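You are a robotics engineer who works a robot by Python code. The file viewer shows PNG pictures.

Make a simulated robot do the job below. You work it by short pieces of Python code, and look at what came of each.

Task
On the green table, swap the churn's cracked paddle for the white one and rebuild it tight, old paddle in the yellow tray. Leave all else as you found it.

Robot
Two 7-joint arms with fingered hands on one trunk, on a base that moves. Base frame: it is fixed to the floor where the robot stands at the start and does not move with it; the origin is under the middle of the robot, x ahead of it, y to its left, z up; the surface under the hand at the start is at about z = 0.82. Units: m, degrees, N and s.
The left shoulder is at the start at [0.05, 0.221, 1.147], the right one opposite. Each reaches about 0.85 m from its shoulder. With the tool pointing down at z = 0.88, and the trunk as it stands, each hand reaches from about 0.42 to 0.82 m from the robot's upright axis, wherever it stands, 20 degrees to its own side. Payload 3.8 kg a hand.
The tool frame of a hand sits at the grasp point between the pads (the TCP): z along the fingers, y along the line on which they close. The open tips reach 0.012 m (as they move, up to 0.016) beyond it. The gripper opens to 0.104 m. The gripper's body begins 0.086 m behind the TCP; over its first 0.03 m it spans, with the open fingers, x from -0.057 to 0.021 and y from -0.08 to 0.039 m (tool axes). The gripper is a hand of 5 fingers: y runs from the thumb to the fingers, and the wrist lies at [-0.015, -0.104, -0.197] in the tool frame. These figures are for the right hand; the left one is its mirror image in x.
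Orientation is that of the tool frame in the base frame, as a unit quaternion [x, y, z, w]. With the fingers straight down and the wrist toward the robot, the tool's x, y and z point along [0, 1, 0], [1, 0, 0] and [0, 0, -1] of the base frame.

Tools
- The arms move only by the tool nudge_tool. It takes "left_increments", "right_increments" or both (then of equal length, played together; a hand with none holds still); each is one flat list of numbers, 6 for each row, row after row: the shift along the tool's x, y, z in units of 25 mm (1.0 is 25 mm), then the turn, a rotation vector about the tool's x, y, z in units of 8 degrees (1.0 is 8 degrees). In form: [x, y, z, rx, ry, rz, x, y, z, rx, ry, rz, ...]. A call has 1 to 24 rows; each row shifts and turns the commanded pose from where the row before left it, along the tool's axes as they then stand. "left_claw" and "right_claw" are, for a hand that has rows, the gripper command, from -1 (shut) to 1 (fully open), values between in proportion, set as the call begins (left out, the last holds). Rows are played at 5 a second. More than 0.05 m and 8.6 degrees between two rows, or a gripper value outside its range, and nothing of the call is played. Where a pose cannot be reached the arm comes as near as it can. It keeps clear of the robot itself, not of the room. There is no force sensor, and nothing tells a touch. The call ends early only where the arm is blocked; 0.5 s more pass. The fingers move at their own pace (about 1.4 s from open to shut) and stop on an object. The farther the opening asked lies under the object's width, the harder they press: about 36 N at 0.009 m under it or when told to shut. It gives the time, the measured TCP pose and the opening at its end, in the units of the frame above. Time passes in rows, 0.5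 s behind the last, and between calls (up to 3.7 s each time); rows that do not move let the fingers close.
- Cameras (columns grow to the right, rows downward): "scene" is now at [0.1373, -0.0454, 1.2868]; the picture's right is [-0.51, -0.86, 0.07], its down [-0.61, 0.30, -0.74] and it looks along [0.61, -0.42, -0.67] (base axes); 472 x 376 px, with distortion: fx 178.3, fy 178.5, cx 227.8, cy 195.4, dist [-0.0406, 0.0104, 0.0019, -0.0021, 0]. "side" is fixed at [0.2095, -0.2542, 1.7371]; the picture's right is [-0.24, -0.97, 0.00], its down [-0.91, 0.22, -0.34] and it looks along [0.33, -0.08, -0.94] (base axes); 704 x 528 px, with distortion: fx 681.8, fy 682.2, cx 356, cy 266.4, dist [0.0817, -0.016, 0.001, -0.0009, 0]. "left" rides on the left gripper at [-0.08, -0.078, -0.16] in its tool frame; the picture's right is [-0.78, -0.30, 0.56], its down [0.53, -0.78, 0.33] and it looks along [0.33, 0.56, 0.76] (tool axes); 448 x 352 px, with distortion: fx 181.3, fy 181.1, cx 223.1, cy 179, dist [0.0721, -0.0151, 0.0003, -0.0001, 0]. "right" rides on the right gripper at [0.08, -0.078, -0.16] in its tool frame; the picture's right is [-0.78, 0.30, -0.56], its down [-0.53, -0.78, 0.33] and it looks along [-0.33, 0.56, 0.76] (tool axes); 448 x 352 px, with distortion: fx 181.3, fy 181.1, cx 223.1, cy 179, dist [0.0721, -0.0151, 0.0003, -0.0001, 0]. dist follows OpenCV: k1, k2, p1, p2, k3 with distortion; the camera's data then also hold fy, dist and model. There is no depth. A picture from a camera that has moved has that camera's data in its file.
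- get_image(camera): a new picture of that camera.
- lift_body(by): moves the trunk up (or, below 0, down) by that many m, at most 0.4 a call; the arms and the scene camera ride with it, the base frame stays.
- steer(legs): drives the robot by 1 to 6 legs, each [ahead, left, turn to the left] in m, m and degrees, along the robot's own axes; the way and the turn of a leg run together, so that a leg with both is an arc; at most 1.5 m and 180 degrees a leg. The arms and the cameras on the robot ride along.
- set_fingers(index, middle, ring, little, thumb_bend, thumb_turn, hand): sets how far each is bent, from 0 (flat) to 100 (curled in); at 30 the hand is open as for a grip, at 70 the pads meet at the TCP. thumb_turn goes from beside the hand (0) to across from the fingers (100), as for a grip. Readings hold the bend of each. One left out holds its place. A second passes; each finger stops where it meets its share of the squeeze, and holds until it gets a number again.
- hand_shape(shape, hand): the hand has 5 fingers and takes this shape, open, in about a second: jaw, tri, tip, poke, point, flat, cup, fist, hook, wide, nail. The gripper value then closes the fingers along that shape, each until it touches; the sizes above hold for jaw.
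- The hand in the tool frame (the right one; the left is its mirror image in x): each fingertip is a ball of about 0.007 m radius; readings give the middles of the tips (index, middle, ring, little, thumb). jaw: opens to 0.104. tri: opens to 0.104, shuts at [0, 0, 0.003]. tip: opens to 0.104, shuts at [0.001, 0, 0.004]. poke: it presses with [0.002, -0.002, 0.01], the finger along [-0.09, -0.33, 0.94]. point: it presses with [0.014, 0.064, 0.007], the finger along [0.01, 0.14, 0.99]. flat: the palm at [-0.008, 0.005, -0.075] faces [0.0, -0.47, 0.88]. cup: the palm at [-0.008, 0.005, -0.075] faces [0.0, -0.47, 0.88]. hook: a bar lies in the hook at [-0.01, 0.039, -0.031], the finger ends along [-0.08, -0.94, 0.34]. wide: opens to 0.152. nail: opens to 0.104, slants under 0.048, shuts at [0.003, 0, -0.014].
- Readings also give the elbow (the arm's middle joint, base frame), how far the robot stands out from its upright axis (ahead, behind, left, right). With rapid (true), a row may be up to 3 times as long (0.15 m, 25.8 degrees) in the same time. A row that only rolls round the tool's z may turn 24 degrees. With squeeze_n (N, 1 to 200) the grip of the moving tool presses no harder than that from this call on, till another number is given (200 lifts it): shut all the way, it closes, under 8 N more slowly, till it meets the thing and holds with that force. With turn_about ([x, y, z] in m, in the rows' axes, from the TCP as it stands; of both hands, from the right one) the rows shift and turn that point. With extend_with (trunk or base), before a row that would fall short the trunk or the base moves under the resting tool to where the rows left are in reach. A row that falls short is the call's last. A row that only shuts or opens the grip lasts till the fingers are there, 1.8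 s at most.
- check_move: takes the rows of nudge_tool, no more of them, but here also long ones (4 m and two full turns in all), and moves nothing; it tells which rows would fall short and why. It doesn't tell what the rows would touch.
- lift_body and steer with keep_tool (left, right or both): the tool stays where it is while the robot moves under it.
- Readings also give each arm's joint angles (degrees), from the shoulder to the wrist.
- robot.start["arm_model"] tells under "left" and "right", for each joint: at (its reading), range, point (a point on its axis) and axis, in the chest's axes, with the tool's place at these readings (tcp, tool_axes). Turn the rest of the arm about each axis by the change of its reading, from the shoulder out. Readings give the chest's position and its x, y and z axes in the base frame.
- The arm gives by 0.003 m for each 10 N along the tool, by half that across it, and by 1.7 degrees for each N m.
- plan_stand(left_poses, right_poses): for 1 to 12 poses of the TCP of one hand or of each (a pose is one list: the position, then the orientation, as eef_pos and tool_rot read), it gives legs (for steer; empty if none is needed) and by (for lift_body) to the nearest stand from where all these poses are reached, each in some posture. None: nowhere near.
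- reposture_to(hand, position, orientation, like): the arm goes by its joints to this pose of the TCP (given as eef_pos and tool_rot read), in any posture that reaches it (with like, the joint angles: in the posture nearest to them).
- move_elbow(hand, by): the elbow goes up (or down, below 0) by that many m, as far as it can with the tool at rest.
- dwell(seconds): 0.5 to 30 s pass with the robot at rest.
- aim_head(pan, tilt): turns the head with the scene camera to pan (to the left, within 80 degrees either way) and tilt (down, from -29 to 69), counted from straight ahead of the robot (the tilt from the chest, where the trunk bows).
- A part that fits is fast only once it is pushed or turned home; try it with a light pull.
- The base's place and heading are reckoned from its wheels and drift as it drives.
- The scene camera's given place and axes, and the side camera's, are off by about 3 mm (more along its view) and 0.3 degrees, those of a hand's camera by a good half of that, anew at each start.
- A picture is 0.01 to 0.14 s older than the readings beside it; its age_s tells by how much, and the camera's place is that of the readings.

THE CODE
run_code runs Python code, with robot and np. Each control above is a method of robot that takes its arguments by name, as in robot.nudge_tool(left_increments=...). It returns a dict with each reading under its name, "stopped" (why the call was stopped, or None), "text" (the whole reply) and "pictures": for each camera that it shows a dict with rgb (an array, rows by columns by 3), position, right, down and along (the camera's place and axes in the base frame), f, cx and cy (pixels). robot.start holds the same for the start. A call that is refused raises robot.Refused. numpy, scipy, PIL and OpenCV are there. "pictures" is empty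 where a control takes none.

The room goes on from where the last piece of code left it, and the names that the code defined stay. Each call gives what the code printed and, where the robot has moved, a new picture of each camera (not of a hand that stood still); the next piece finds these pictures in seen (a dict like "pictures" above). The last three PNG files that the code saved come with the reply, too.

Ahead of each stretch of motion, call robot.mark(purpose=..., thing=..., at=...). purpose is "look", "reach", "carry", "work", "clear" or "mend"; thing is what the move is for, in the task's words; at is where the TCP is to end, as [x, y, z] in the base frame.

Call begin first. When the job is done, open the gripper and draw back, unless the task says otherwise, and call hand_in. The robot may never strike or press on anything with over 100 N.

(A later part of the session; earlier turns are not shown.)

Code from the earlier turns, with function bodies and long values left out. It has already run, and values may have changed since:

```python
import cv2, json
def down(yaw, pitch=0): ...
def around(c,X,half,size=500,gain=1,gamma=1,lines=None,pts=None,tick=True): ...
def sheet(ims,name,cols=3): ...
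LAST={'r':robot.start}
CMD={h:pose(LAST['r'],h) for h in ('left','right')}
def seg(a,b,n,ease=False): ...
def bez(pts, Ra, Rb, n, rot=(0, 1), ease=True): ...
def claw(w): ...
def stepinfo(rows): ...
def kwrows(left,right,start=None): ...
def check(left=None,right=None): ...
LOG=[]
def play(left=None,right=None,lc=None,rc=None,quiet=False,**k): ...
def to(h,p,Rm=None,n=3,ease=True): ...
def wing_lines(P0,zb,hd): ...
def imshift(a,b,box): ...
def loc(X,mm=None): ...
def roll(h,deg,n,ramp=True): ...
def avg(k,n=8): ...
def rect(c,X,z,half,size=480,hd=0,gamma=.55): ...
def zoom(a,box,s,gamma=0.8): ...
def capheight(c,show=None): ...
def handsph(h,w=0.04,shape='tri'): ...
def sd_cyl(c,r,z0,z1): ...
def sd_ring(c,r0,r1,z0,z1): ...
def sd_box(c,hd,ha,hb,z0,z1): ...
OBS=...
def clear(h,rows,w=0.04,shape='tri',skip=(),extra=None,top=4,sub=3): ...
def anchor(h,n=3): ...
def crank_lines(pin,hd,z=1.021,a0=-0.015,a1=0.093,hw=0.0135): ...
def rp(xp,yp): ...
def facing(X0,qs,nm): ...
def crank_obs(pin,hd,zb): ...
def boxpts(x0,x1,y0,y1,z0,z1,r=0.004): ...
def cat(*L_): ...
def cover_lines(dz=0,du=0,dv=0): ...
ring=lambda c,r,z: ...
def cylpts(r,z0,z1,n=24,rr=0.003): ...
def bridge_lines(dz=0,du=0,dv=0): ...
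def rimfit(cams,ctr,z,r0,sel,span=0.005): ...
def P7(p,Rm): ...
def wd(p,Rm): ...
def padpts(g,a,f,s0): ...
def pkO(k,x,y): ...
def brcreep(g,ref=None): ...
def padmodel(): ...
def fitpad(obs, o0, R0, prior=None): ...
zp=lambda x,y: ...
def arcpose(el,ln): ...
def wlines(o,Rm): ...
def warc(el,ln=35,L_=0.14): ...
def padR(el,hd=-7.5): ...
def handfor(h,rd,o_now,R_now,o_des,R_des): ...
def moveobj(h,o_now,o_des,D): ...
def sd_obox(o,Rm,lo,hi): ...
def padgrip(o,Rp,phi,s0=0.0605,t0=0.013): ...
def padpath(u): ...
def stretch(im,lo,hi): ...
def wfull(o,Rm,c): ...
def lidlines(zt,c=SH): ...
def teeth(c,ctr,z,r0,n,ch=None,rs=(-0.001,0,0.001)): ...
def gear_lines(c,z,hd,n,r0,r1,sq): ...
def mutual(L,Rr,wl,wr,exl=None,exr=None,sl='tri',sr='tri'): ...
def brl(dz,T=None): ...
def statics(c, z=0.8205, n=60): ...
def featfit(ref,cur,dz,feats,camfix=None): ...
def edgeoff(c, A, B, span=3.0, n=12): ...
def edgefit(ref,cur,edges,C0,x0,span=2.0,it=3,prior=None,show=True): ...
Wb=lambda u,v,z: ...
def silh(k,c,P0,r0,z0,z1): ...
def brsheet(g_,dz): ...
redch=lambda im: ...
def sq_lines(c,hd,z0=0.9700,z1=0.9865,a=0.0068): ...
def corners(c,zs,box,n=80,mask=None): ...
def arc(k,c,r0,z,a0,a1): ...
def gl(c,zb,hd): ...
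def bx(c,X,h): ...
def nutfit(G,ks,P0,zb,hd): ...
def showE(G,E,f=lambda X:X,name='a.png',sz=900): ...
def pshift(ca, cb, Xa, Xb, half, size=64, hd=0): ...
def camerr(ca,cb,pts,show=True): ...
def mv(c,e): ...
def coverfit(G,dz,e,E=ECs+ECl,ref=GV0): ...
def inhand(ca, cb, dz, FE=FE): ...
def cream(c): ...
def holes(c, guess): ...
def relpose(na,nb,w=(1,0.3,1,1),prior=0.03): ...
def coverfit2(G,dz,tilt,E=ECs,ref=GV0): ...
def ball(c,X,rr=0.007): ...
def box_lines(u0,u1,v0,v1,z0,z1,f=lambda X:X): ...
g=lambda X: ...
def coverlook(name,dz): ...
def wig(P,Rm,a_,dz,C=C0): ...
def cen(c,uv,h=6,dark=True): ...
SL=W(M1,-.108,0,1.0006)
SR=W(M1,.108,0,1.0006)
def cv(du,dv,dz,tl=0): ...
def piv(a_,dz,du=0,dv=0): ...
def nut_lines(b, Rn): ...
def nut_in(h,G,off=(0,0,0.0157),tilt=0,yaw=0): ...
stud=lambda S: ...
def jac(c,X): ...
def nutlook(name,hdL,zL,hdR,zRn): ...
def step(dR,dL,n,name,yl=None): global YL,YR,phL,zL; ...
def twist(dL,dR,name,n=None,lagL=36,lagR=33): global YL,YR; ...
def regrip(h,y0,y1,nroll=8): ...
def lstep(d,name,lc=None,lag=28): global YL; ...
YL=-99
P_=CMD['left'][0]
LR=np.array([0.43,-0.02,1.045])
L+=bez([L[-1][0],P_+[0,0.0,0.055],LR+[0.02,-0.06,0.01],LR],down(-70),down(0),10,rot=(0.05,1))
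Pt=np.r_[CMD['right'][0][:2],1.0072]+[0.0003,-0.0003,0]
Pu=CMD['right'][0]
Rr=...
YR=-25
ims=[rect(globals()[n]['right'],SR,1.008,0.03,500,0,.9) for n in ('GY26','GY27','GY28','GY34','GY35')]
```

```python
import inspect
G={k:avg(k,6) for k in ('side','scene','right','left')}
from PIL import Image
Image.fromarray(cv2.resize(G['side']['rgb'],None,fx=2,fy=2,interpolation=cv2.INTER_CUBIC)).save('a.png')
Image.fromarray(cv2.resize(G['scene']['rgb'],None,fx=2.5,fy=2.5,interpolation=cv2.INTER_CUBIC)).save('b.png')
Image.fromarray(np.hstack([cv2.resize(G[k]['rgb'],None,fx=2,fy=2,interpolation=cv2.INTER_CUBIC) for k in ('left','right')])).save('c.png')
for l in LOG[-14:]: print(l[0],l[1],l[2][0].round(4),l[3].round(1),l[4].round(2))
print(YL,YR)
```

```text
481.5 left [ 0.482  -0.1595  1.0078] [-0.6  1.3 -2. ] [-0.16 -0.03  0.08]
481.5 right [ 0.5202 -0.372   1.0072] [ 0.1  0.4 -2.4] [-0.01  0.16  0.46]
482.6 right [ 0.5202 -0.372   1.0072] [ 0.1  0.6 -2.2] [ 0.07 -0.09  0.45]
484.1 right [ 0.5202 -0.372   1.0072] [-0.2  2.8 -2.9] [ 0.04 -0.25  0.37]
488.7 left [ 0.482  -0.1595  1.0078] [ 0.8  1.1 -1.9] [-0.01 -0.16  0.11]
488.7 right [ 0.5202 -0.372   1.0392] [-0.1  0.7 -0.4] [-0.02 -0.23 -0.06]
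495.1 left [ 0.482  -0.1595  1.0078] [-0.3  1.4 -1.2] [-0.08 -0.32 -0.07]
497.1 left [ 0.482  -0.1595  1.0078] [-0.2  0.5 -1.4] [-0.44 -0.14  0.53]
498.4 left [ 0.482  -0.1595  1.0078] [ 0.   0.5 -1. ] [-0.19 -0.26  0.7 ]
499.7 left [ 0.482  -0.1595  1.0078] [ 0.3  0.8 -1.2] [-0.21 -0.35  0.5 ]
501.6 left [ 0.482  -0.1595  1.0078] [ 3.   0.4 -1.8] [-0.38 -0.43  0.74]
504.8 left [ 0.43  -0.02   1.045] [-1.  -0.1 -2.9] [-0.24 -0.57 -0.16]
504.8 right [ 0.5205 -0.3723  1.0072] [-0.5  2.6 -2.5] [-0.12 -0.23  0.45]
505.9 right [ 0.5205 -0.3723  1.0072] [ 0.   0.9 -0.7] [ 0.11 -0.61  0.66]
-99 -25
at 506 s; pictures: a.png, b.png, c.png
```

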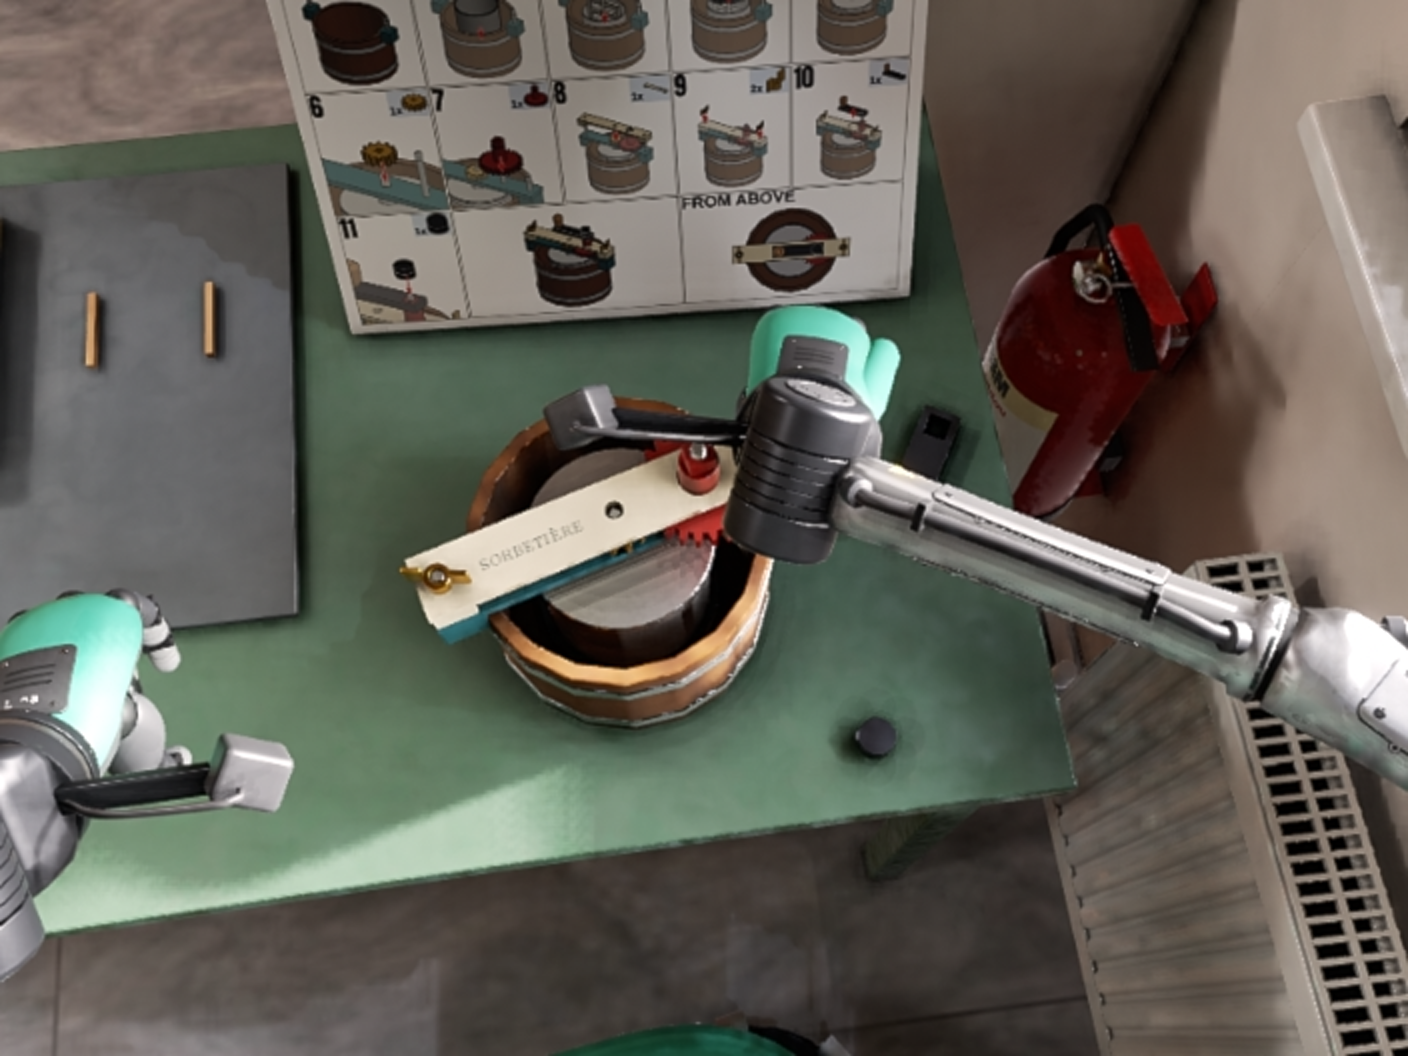

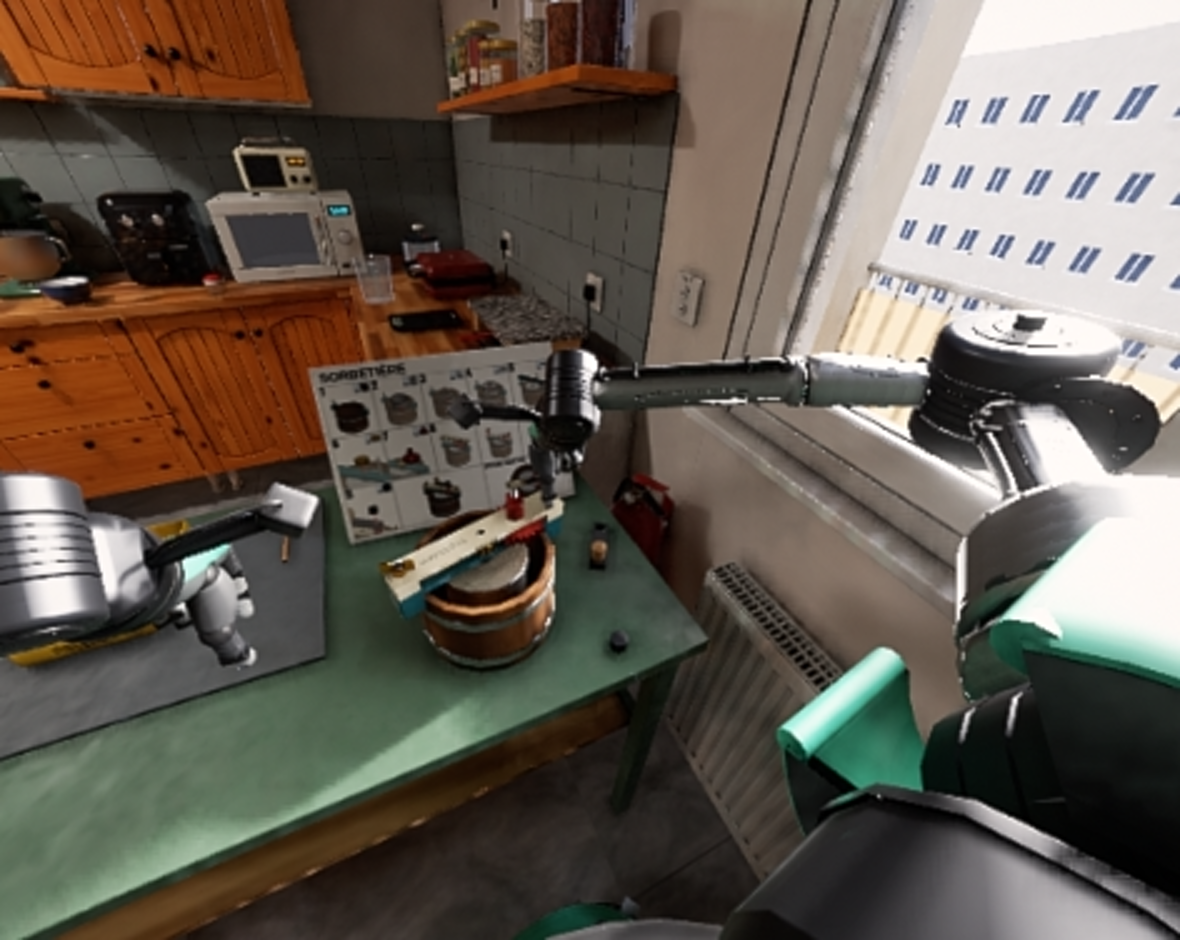

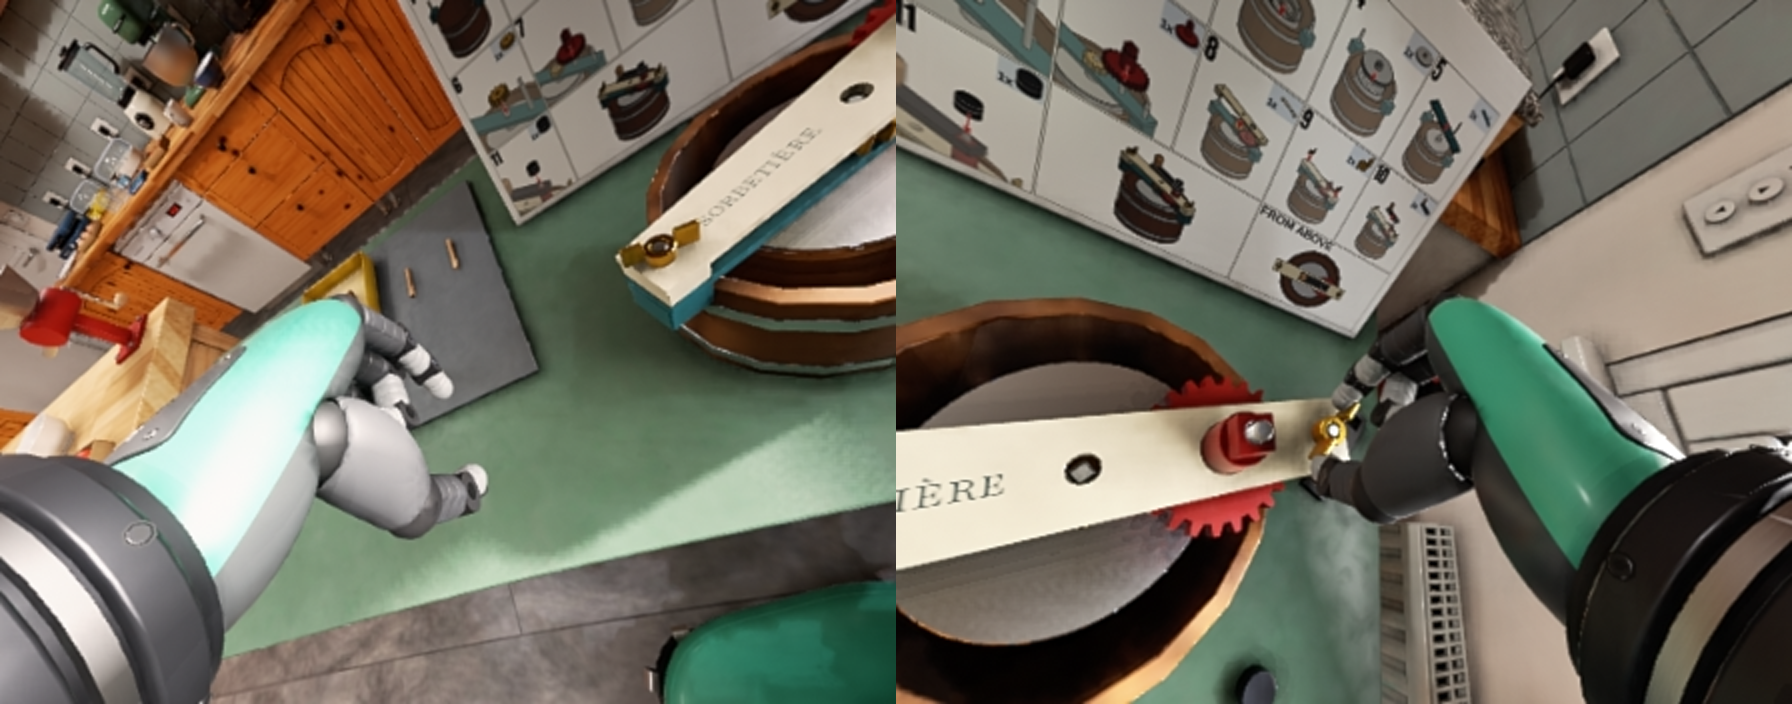

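```python
def rlook(name,hd):
    G={k:avg(k,8) for k in ('side','scene','right')}; globals()[name]=G
    l=wing_lines(SR,0.9913,hd)
    sheet([around(G['right'],SR+[0,0,0.005],0.03,600,gamma=.8,lines=l),around(G['right'],SR+[0,0,0.005],0.03,600,gamma=.8),around(G['scene'],SR+[0,0,0.005],0.04,600,gamma=.8,lines=l)],'a.png',3); return G
robot.mark(purpose='work',thing='right wing nut',at=[0.5205,-0.3723,1.0072])
print(LAST['r']['right_fingertips'])
r=play(None,roll('right',-12,4)); YR-=12
print(r['right_fingertips'],[ (k,r[k]) for k in r if 'bend' in k or 'finger' in k and 'tips' not in k])
rlook('GZ1',-52);
```

```text
[[-0.0001, 0.0186, 0.0049], [-0.0095, -0.0039, -0.0468], [-0.0255, -0.0065, -0.0553], [-0.0375, -0.0079, -0.0621], [-0.0018, -0.0213, 0.0031]]
t 507.3 stopped None
  right cmd [ 0.5205 -0.3723  1.0072] err mm [-1.6  0.5 -1. ] deg [-0.1 -0.4  1.3] open 0.0258 q [106, 59, -111, 111, 55, -79, 95] tips [-0.0012, 0.0199, 0.0041] [-0.0006, -0.0207, 0.0031]
[[-0.0012, 0.0199, 0.0041], [-0.0095, -0.0039, -0.0468], [-0.0255, -0.0065, -0.0553], [-0.0375, -0.0079, -0.0621], [-0.0006, -0.0207, 0.0031]] [('left_bend', [54.0, 93.0, 95.0, 96.0, 53.0, 100.0]), ('right_bend', [60.0, 93.0, 95.0, 96.0, 60.0, 100.0])]
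at 507 s; pictures: scene, right, side, a.png
```

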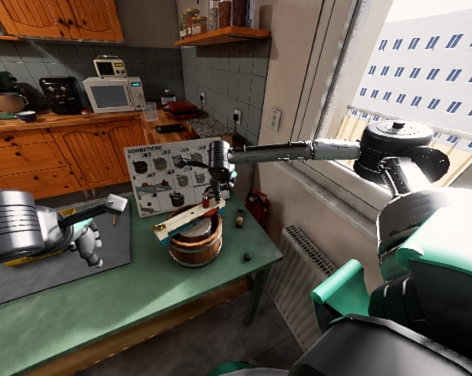

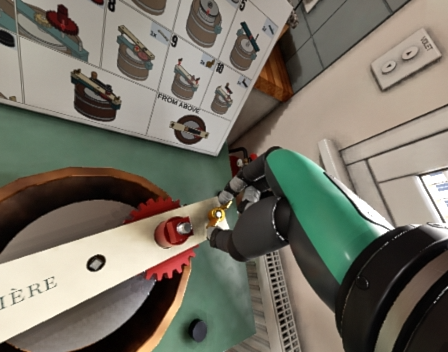

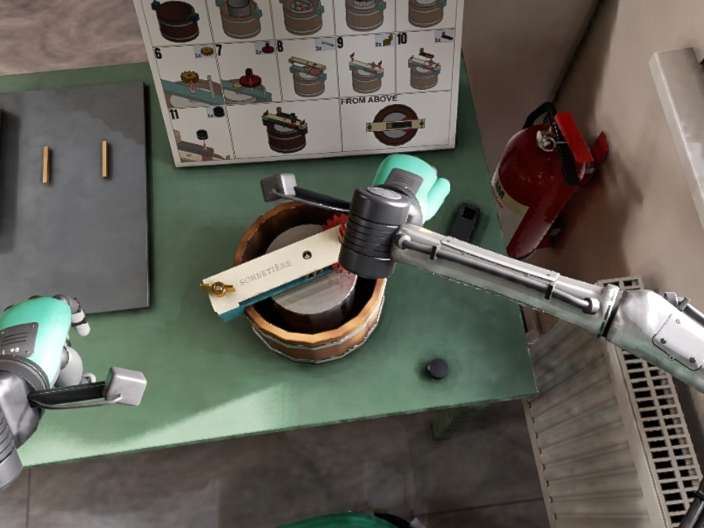

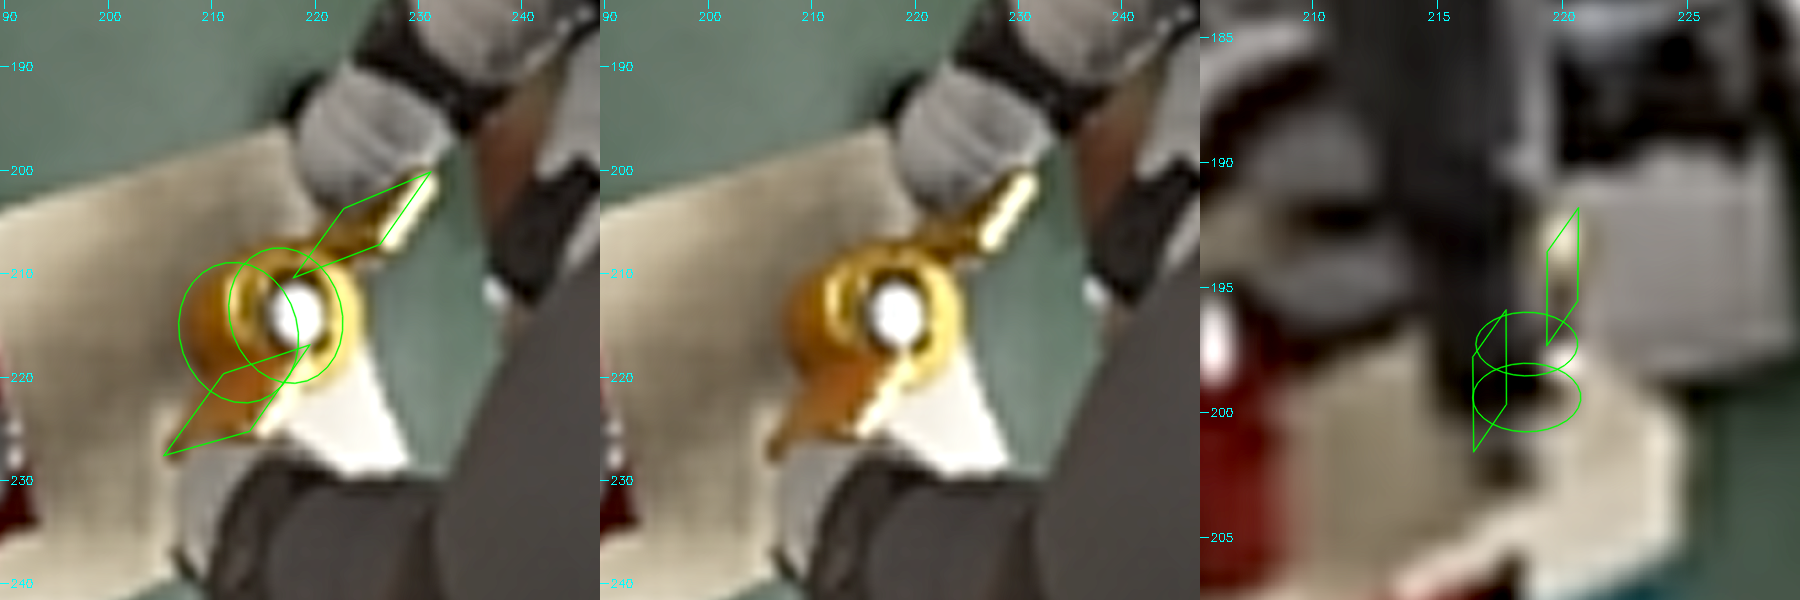

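```python
ims=[]
for c,hd in ((G['right'],-40),(GZ1['right'],-50)):
    ims.append(around(c,SR+[0,0,0.005],0.03,600,gamma=.8,lines=wing_lines(SR,0.9913,hd)))
ims.append(around(GZ1['right'],SR+[0,0,0.005],0.03,600,gamma=.8,lines=wing_lines(SR,0.9913,-44)))
sheet(ims,'a.png',3)
```

```text
(c, X, z, half, size=480, hd=0, gamma=0.55)
at 507 s; pictures: a.png
```

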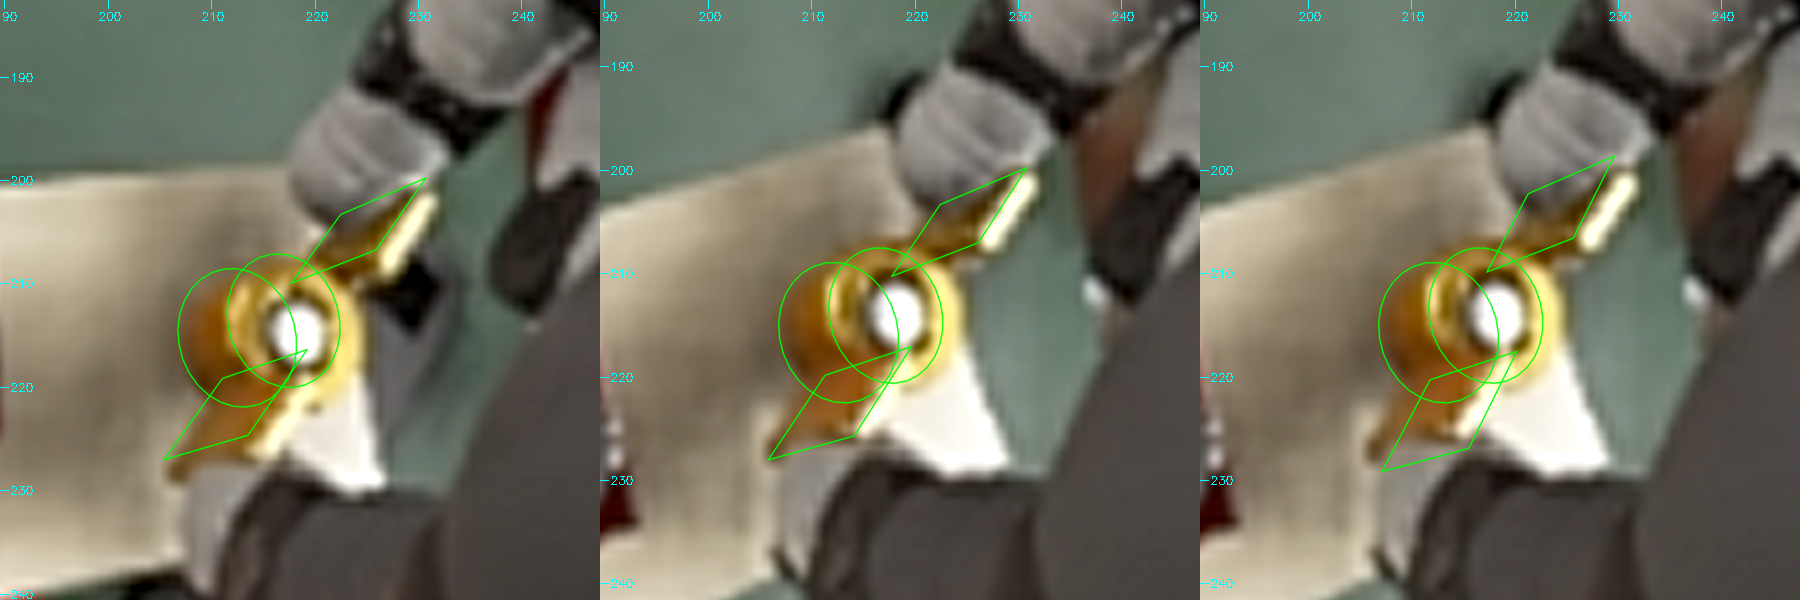

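```python
r=play(None,roll('right',-18,5)); YR-=18
print(r['right_fingertips'],r['right_bend'])
rlook('GZ2',YR-15);
```

```text
t 508.8 stopped None
  right cmd [ 0.5205 -0.3723  1.0072] err mm [-1.4  1.4 -1.5] deg [-0.  -0.4  1.5] open 0.0227 q [106, 52, -110, 106, 59, -90, 110] tips [0.0007, 0.0198, 0.0041] [-0.0025, -0.0202, 0.0024]
[[0.0007, 0.0198, 0.0041], [-0.0095, -0.0039, -0.0468], [-0.0255, -0.0065, -0.0553], [-0.0375, -0.0079, -0.0621], [-0.0025, -0.0202, 0.0024]] [59.0, 93.0, 95.0, 96.0, 61.0, 100.0]
at 509 s; pictures: scene, right, side, a.png
```

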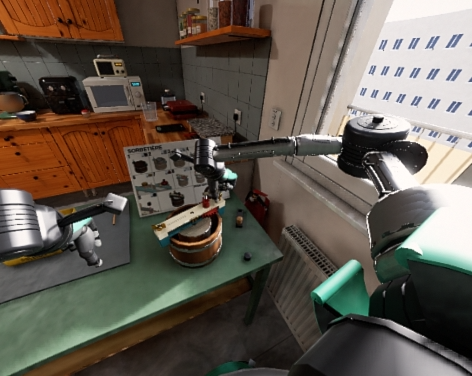

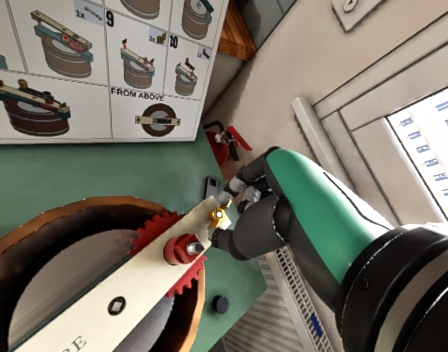

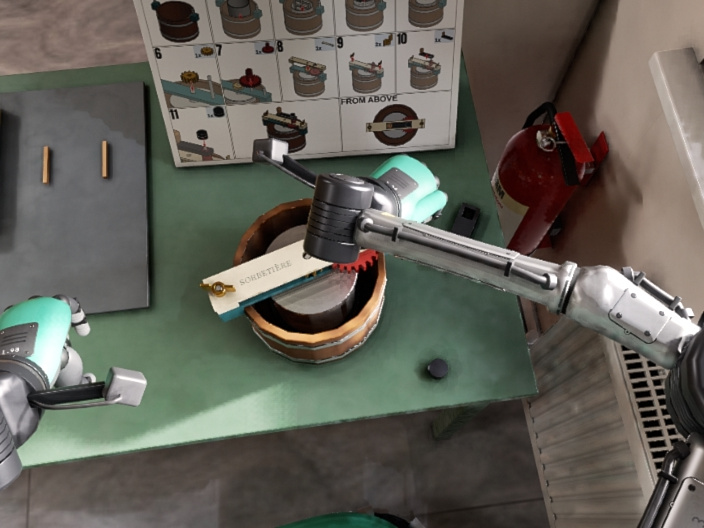

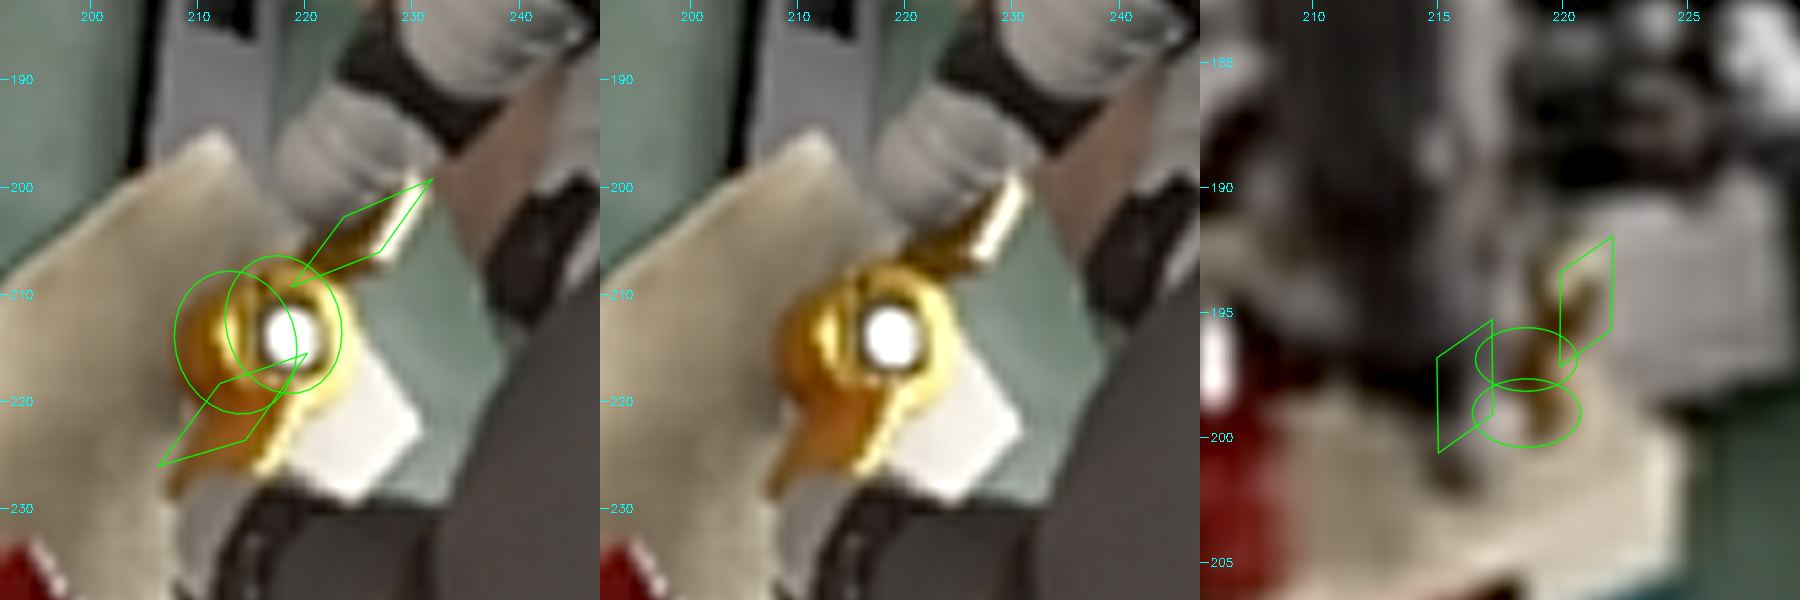

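```python
r=play(None,roll('right',-10,4)); YR-=10
print(r['right_fingertips'],r['right_bend'])
rlook('GZ3',-66);
```

```text
t 510.1 stopped None
  right cmd [ 0.5205 -0.3723  1.0072] err mm [ 1.6  1.2 -0.7] deg [ 0.  -0.1  1.8] open 0.0232 q [105, 49, -109, 102, 62, -95, 117] tips [-0.0005, 0.0195, 0.004] [-0.0049, -0.0199, 0.0037]
[[-0.0005, 0.0195, 0.004], [-0.0095, -0.0039, -0.0468], [-0.0255, -0.0065, -0.0553], [-0.0375, -0.0079, -0.0621], [-0.0049, -0.0199, 0.0037]] [60.0, 93.0, 95.0, 96.0, 61.0, 100.0]
at 510 s; pictures: scene, right, side, a.png
```

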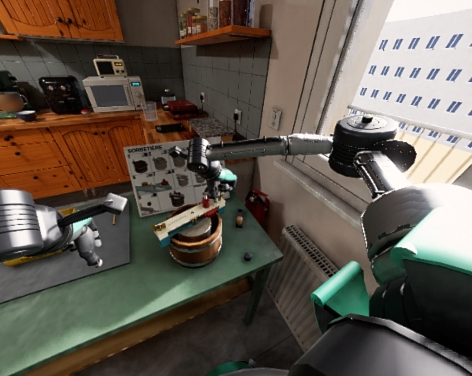

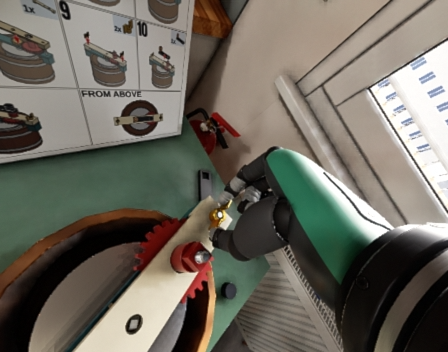

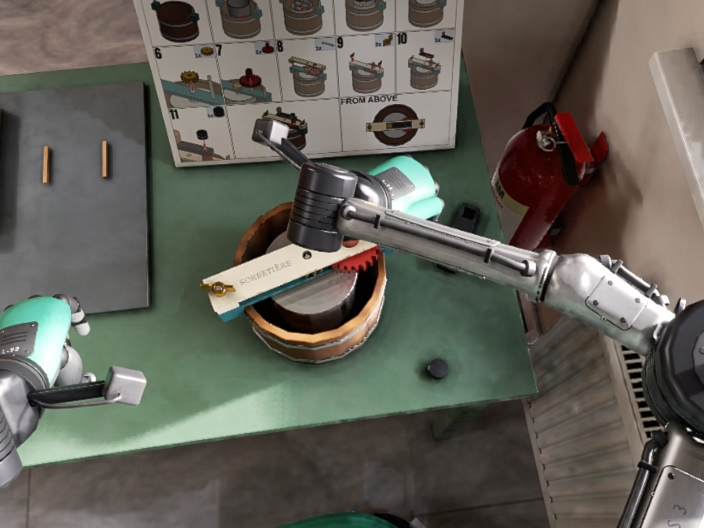

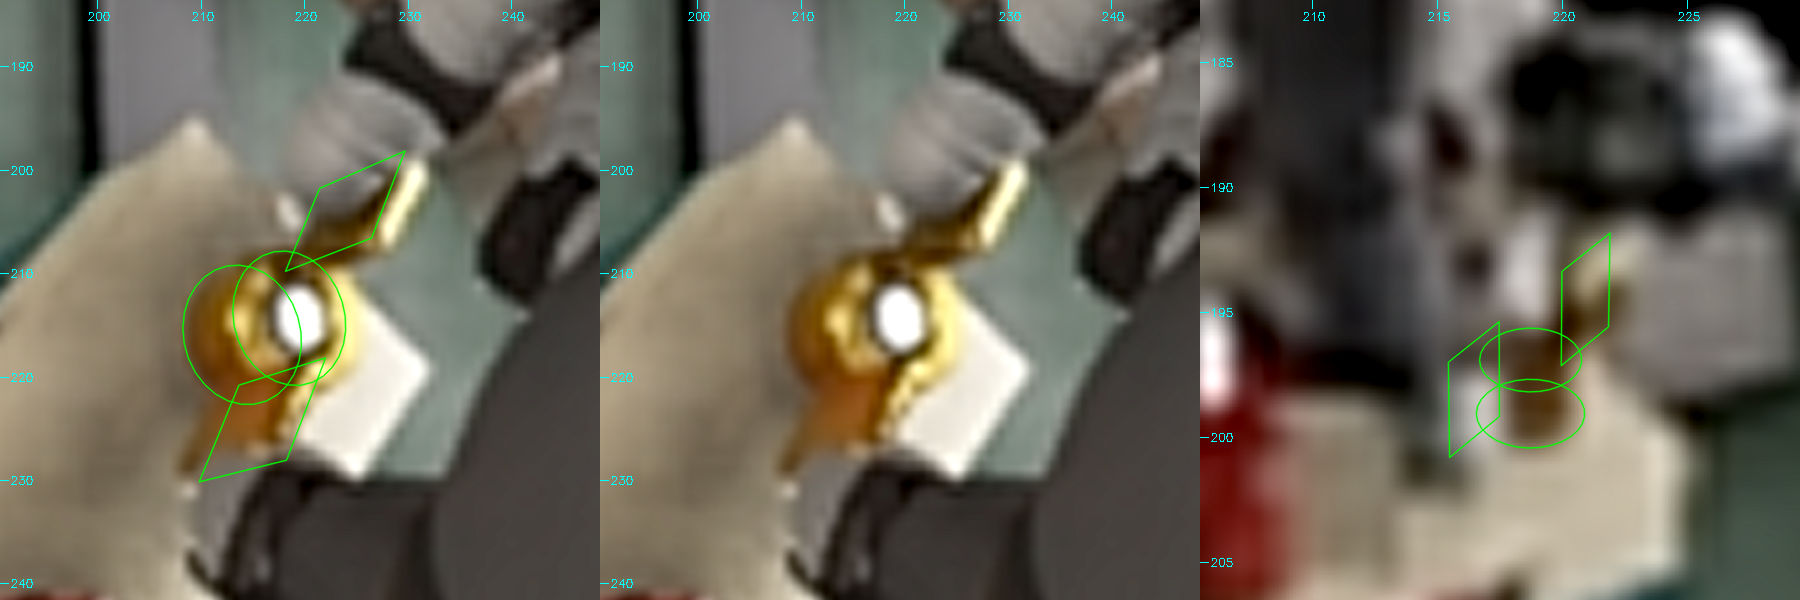

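```python
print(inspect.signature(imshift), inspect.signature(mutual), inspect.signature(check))
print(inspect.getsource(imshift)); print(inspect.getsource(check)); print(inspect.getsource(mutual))
ims=[around(c['side'],SL+[0,0,0.005],0.03,600,gamma=.8,lines=wing_lines(SL,0.9913,-108)) for c in (G,GZ2,GZ3)]
sheet(ims,'a.png',3)
```

```text
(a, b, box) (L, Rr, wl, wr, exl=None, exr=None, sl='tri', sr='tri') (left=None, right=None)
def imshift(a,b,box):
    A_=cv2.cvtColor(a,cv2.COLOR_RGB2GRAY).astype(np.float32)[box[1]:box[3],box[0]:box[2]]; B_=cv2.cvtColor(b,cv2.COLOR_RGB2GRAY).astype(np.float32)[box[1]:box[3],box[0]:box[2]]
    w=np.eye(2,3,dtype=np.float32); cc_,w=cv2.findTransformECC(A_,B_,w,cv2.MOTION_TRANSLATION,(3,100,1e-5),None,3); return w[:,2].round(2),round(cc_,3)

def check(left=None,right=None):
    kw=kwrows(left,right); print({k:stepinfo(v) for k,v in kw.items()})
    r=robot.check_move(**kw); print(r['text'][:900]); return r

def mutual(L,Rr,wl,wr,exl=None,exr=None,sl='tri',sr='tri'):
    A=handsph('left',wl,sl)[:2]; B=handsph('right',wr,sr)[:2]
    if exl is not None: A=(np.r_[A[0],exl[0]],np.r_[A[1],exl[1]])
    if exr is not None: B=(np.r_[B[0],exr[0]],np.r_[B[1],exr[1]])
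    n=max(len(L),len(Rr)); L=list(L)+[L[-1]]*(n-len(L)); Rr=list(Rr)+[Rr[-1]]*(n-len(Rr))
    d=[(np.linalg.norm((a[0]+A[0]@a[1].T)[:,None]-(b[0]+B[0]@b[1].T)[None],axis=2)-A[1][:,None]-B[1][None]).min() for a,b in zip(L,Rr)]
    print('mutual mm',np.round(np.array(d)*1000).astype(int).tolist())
at 510 s; pictures: a.png
```

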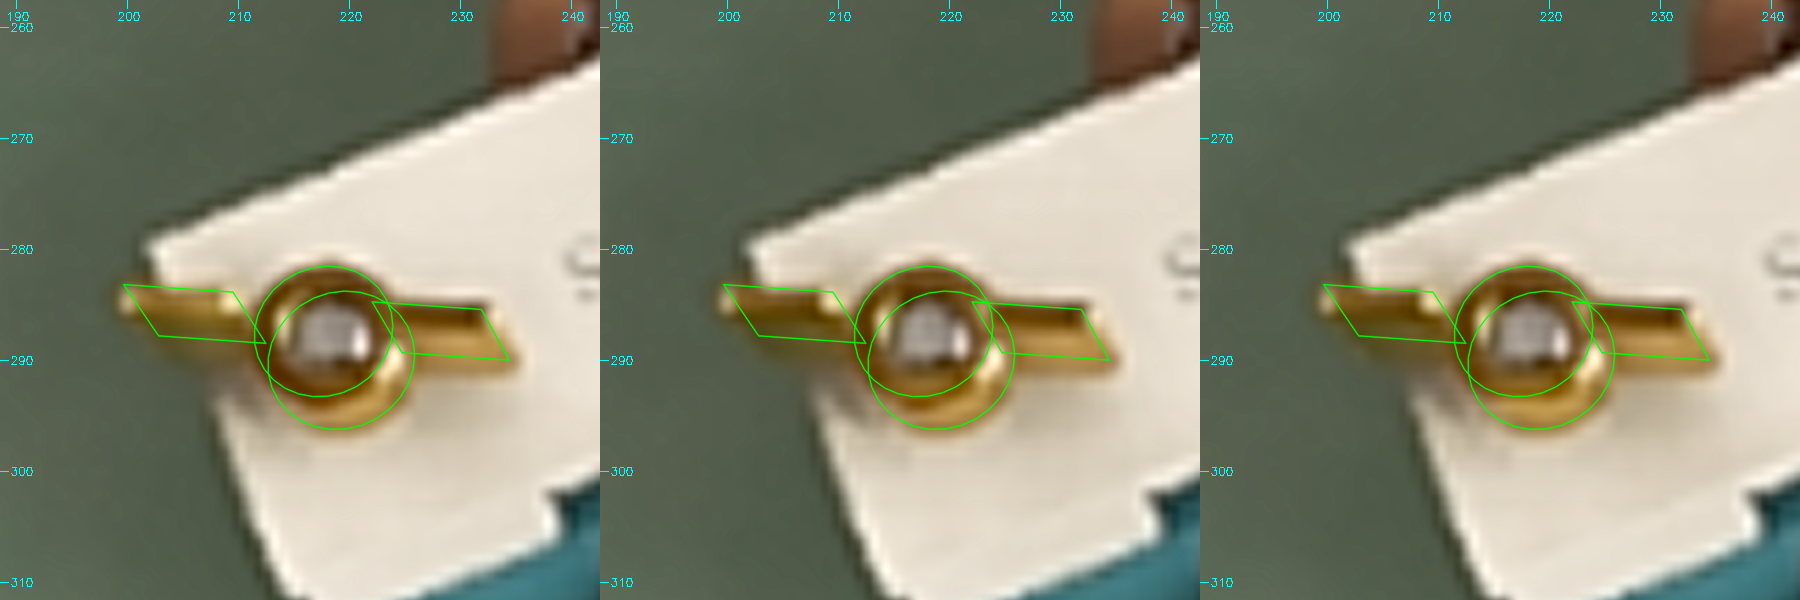

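```python
p0,R0_=CMD['right']
PL_=np.array([0.4823,-0.1596,1.0072])
rows=[(p0,down(-57)),(p0,down(-44)),(p0+[0,0,0.001],down(-36))]
n=20
path=bez([p0+[0,0,0.001],p0+[0,0,0.06],p0+[0,0.0,0.085],PL_+[0,0,0.075],PL_+[0,0,0.06],PL_+[0,0,0.03]],down(0),down(0),n)
yaws=np.linspace(-36,117,n+1)[1:]
rows+=[(p,down(y)) for (p,_),y in zip(path,yaws)]
print([ (np.round(p,3).tolist()) for p,_ in rows[2:9]])
rowsA=rows
check(None,rowsA)
clear('right',rowsA[4:],0.024,'tip',skip=('nutRs','nutRh','studR'),top=6)
mutual([CMD['left']],rowsA,0.04,0.024,sl='tip',sr='tip')
rowsB=seg(rowsA[-1],(PL_,down(114)),4,True)+[(PL_,down(y)) for y in np.linspace(114,50,7)[1:]]
clear('right',rowsB,0.024,'tip',skip=('nutLs','nutLh','studL'),top=6)
mutual([CMD['left']],rowsB,0.04,0.024,sl='tip',sr='tip')
check(None,[rowsA[2],rowsA[6],rowsA[12],rowsA[-1]]+rowsB)
```

```text
[[0.52, -0.372, 1.008], [0.52, -0.372, 1.016], [0.52, -0.372, 1.026], [0.52, -0.37, 1.036], [0.519, -0.366, 1.045], [0.518, -0.359, 1.054], [0.516, -0.348, 1.062]]
{'right_increments': (23, np.float64(25.0), np.float64(13.0))}
every row is in reach
right fingertips at the last pose, as now bent (base frame): [[0.473, -0.141, 1.031], [0.492, -0.158, 1.082], [0.507, -0.153, 1.09], [0.518, -0.149, 1.097], [0.495, -0.174, 1.032]]
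right clear: [('nutLs', 17, 'finger', 18.0), ('cover', 23, 'finger', 0.0), ('nutLh', 26, 'finger', 18.0), ('hub', 27, 'thumb', 0.0), ('studL', 29, 'finger', 18.0), ('pin', 30, 'finger', 4.7)]
mutual mm [120, 130, 141, 154, 149, 145, 142, 140, 138, 133, 126, 117, 107, 97, 90, 85, 84, 87, 79, 76, 76, 78, 75]
right clear: [('cover', 5, 'finger', 8.3), ('bridge', 29, 'finger', 8.3), ('lugL', 37, 'finger', 8.3), ('tub', 49, 'thumb', 3.0), ('lid', 58, 'thumb', 4.3), ('can', 63, 'thumb', 4.3)]
mutual mm [75, 76, 77, 78, 81, 81, 82, 65, 44, 24]
{'right_increments': (14, np.float64(115.1), np.float64(76.5))}
every row is in reach
right fingertips at the last pose, as now bent (base frame): [[0.494, -0.144, 1.001], [0.486, -0.167, 1.052], [0.496, -0.18, 1.06], [0.505, -0.188, 1.067], [0.473, -0.177, 1.002]]
at 510 s; pictures: scene, side
```

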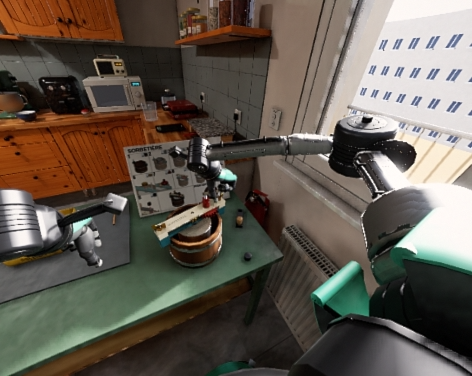

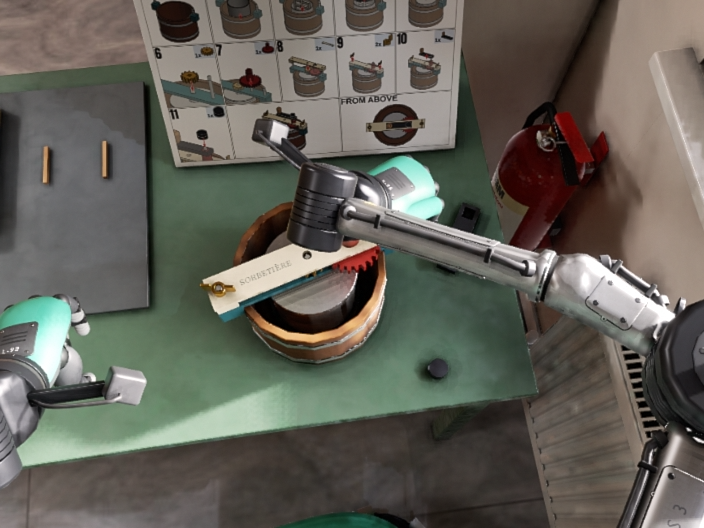

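```python
robot.mark(purpose='reach',thing='left wing nut',at=PL_.tolist())
Lr=to('left',(0.42,0.06,1.05),None,10); Lr+= [Lr[-1]]*(len(rowsA)-len(Lr))
r=play(Lr,rowsA,lc=1)
print(r['right_fingertips'],r['right_bend'])
G1={k:avg(k,8) for k in ('side','scene','right')}
lL=wing_lines(SL,0.9913,-108)
sheet([around(G1['right'],SL+[0,0,0.015],0.05,600,gamma=.8,lines=lL),around(G1['side'],SL+[0,0,0.015],0.05,600,gamma=.8,lines=lL),around(G1['side'],SR+[0,0,0.005],0.03,600,gamma=.8,lines=wing_lines(SR,0.9913,-70))],'a.png',3)
```

```text
t 515.4 stopped None
  left cmd [0.42 0.06 1.05] err mm [-1.3  0.2 -4. ] deg [-0.2 -0.6 -0.2] open 0.0985 q [114, 63, -109, 136, 59, -72, 78] tips [0.0003, 0.0587, 0.0013] [0.0002, -0.0596, 0.0015]
  right cmd [ 0.4823 -0.1596  1.0372] err mm [ 1.1  2.3 -3.3] deg [-0.2 -0.2 -0.2] open 0.0228 q [94, 33, -91, 78, 126, -79, -76] tips [-0.0005, 0.0195, 0.004] [0.0016, -0.0201, 0.003]
[[-0.0005, 0.0195, 0.004], [-0.0095, -0.0039, -0.0468], [-0.0255, -0.0065, -0.0553], [-0.0375, -0.0079, -0.0621], [0.0016, -0.0201, 0.003]] [60.0, 93.0, 95.0, 96.0, 61.0, 100.0]
at 515 s; pictures: scene, right, left, side, a.png
```

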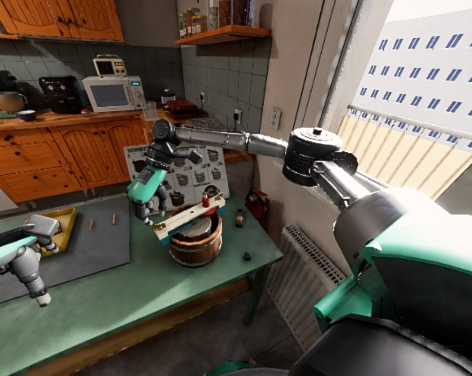

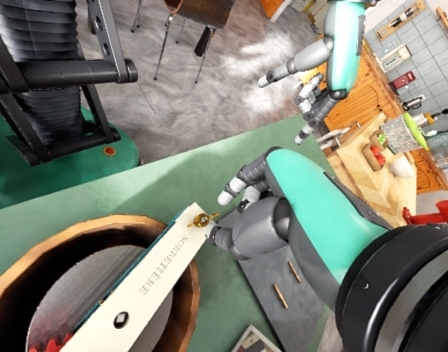

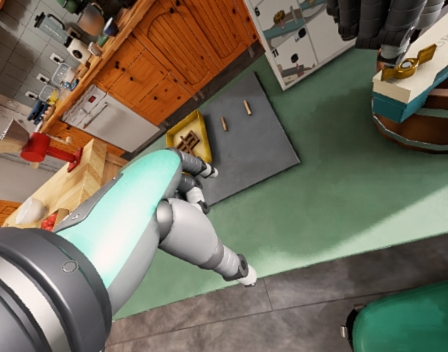

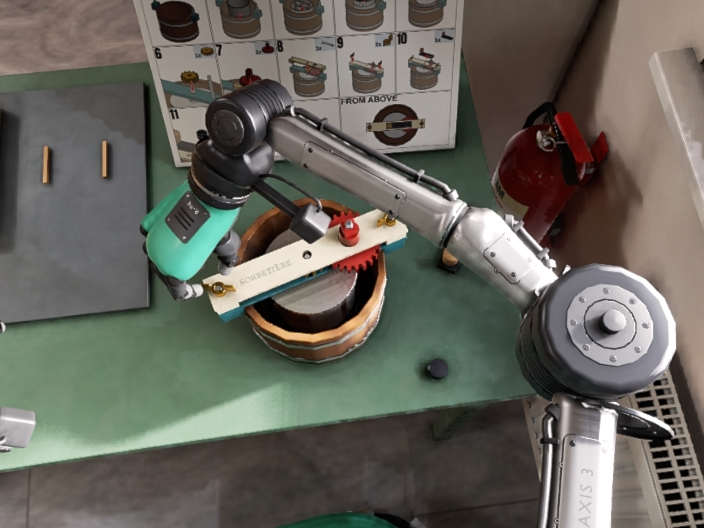

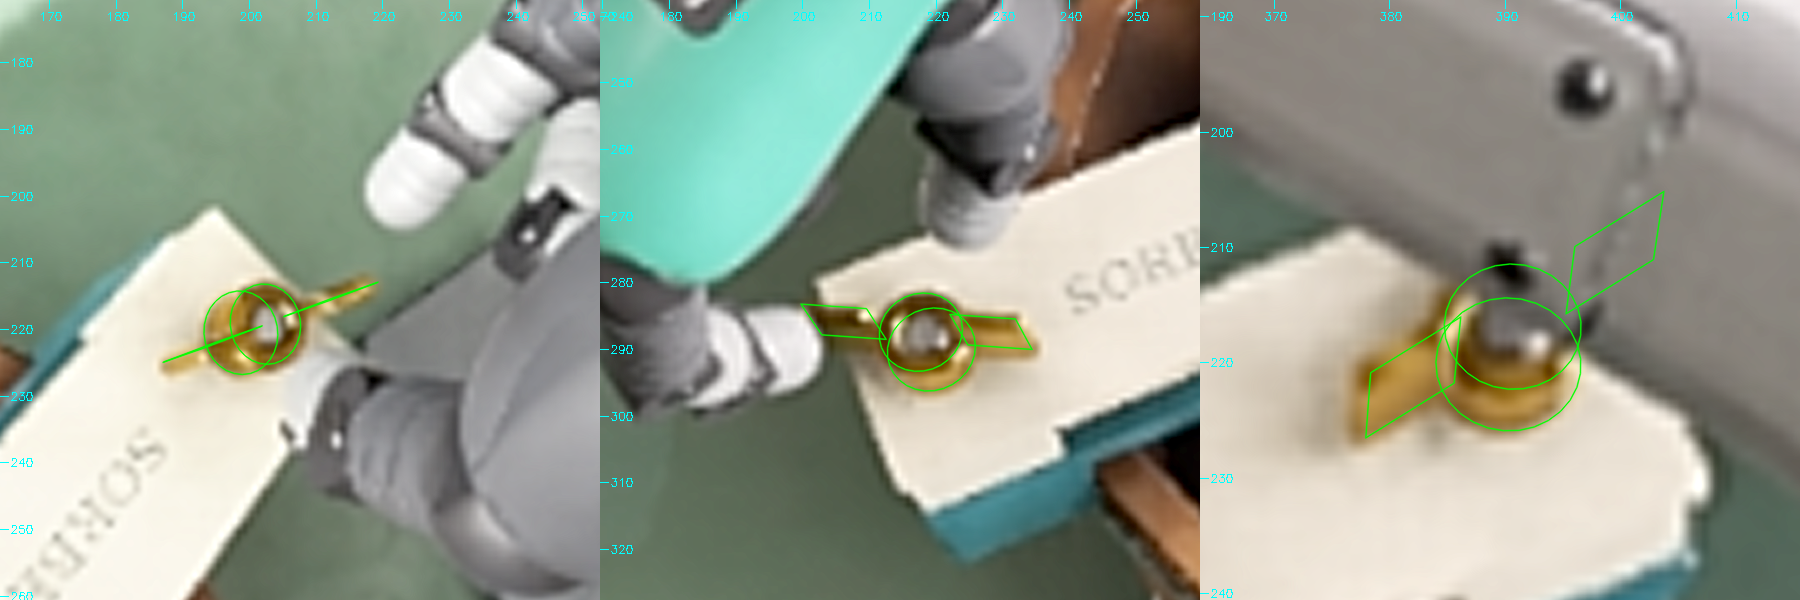

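```python
def llook(name,hd):
    G={k:avg(k,8) for k in ('side','right')}; globals()[name]=G
    l=wing_lines(SL,0.9913,hd)
    sheet([around(G['right'],SL+[0,0,0.005],0.03,600,gamma=.8,lines=l),around(G['side'],SL+[0,0,0.005],0.03,600,gamma=.8,lines=l),around(G['side'],SL+[0,0,0.005],0.03,600,gamma=.8)],'a.png',3); return G
PL_=np.array([0.4812,-0.1611,1.0085])
robot.mark(purpose='work',thing='left wing nut',at=PL_.tolist())
rows=seg(CMD['right'],(PL_,down(114)),4,True)+[(PL_,down(y)) for y in (107,98,89,82,76,71)]
r=play(None,rows); YR=71
print(r['right_fingertips'],r['right_bend'])
llook('GZ4',YR-15);
```

```text
t 517.8 stopped None
  right cmd [ 0.4812 -0.1611  1.0085] err mm [-4.9  3.5 -1. ] deg [0.  0.2 0.5] open 0.0233 q [98, 47, -101, 102, 106, -47, -23] tips [0.0019, 0.0207, 0.0047] [0.0061, -0.0182, 0.003]
[[0.0019, 0.0207, 0.0047], [-0.0095, -0.0039, -0.0468], [-0.0255, -0.0065, -0.0553], [-0.0375, -0.0079, -0.0621], [0.0061, -0.0182, 0.003]] [59.0, 93.0, 95.0, 96.0, 61.0, 98.0]
at 518 s; pictures: scene, right, side, a.png
```

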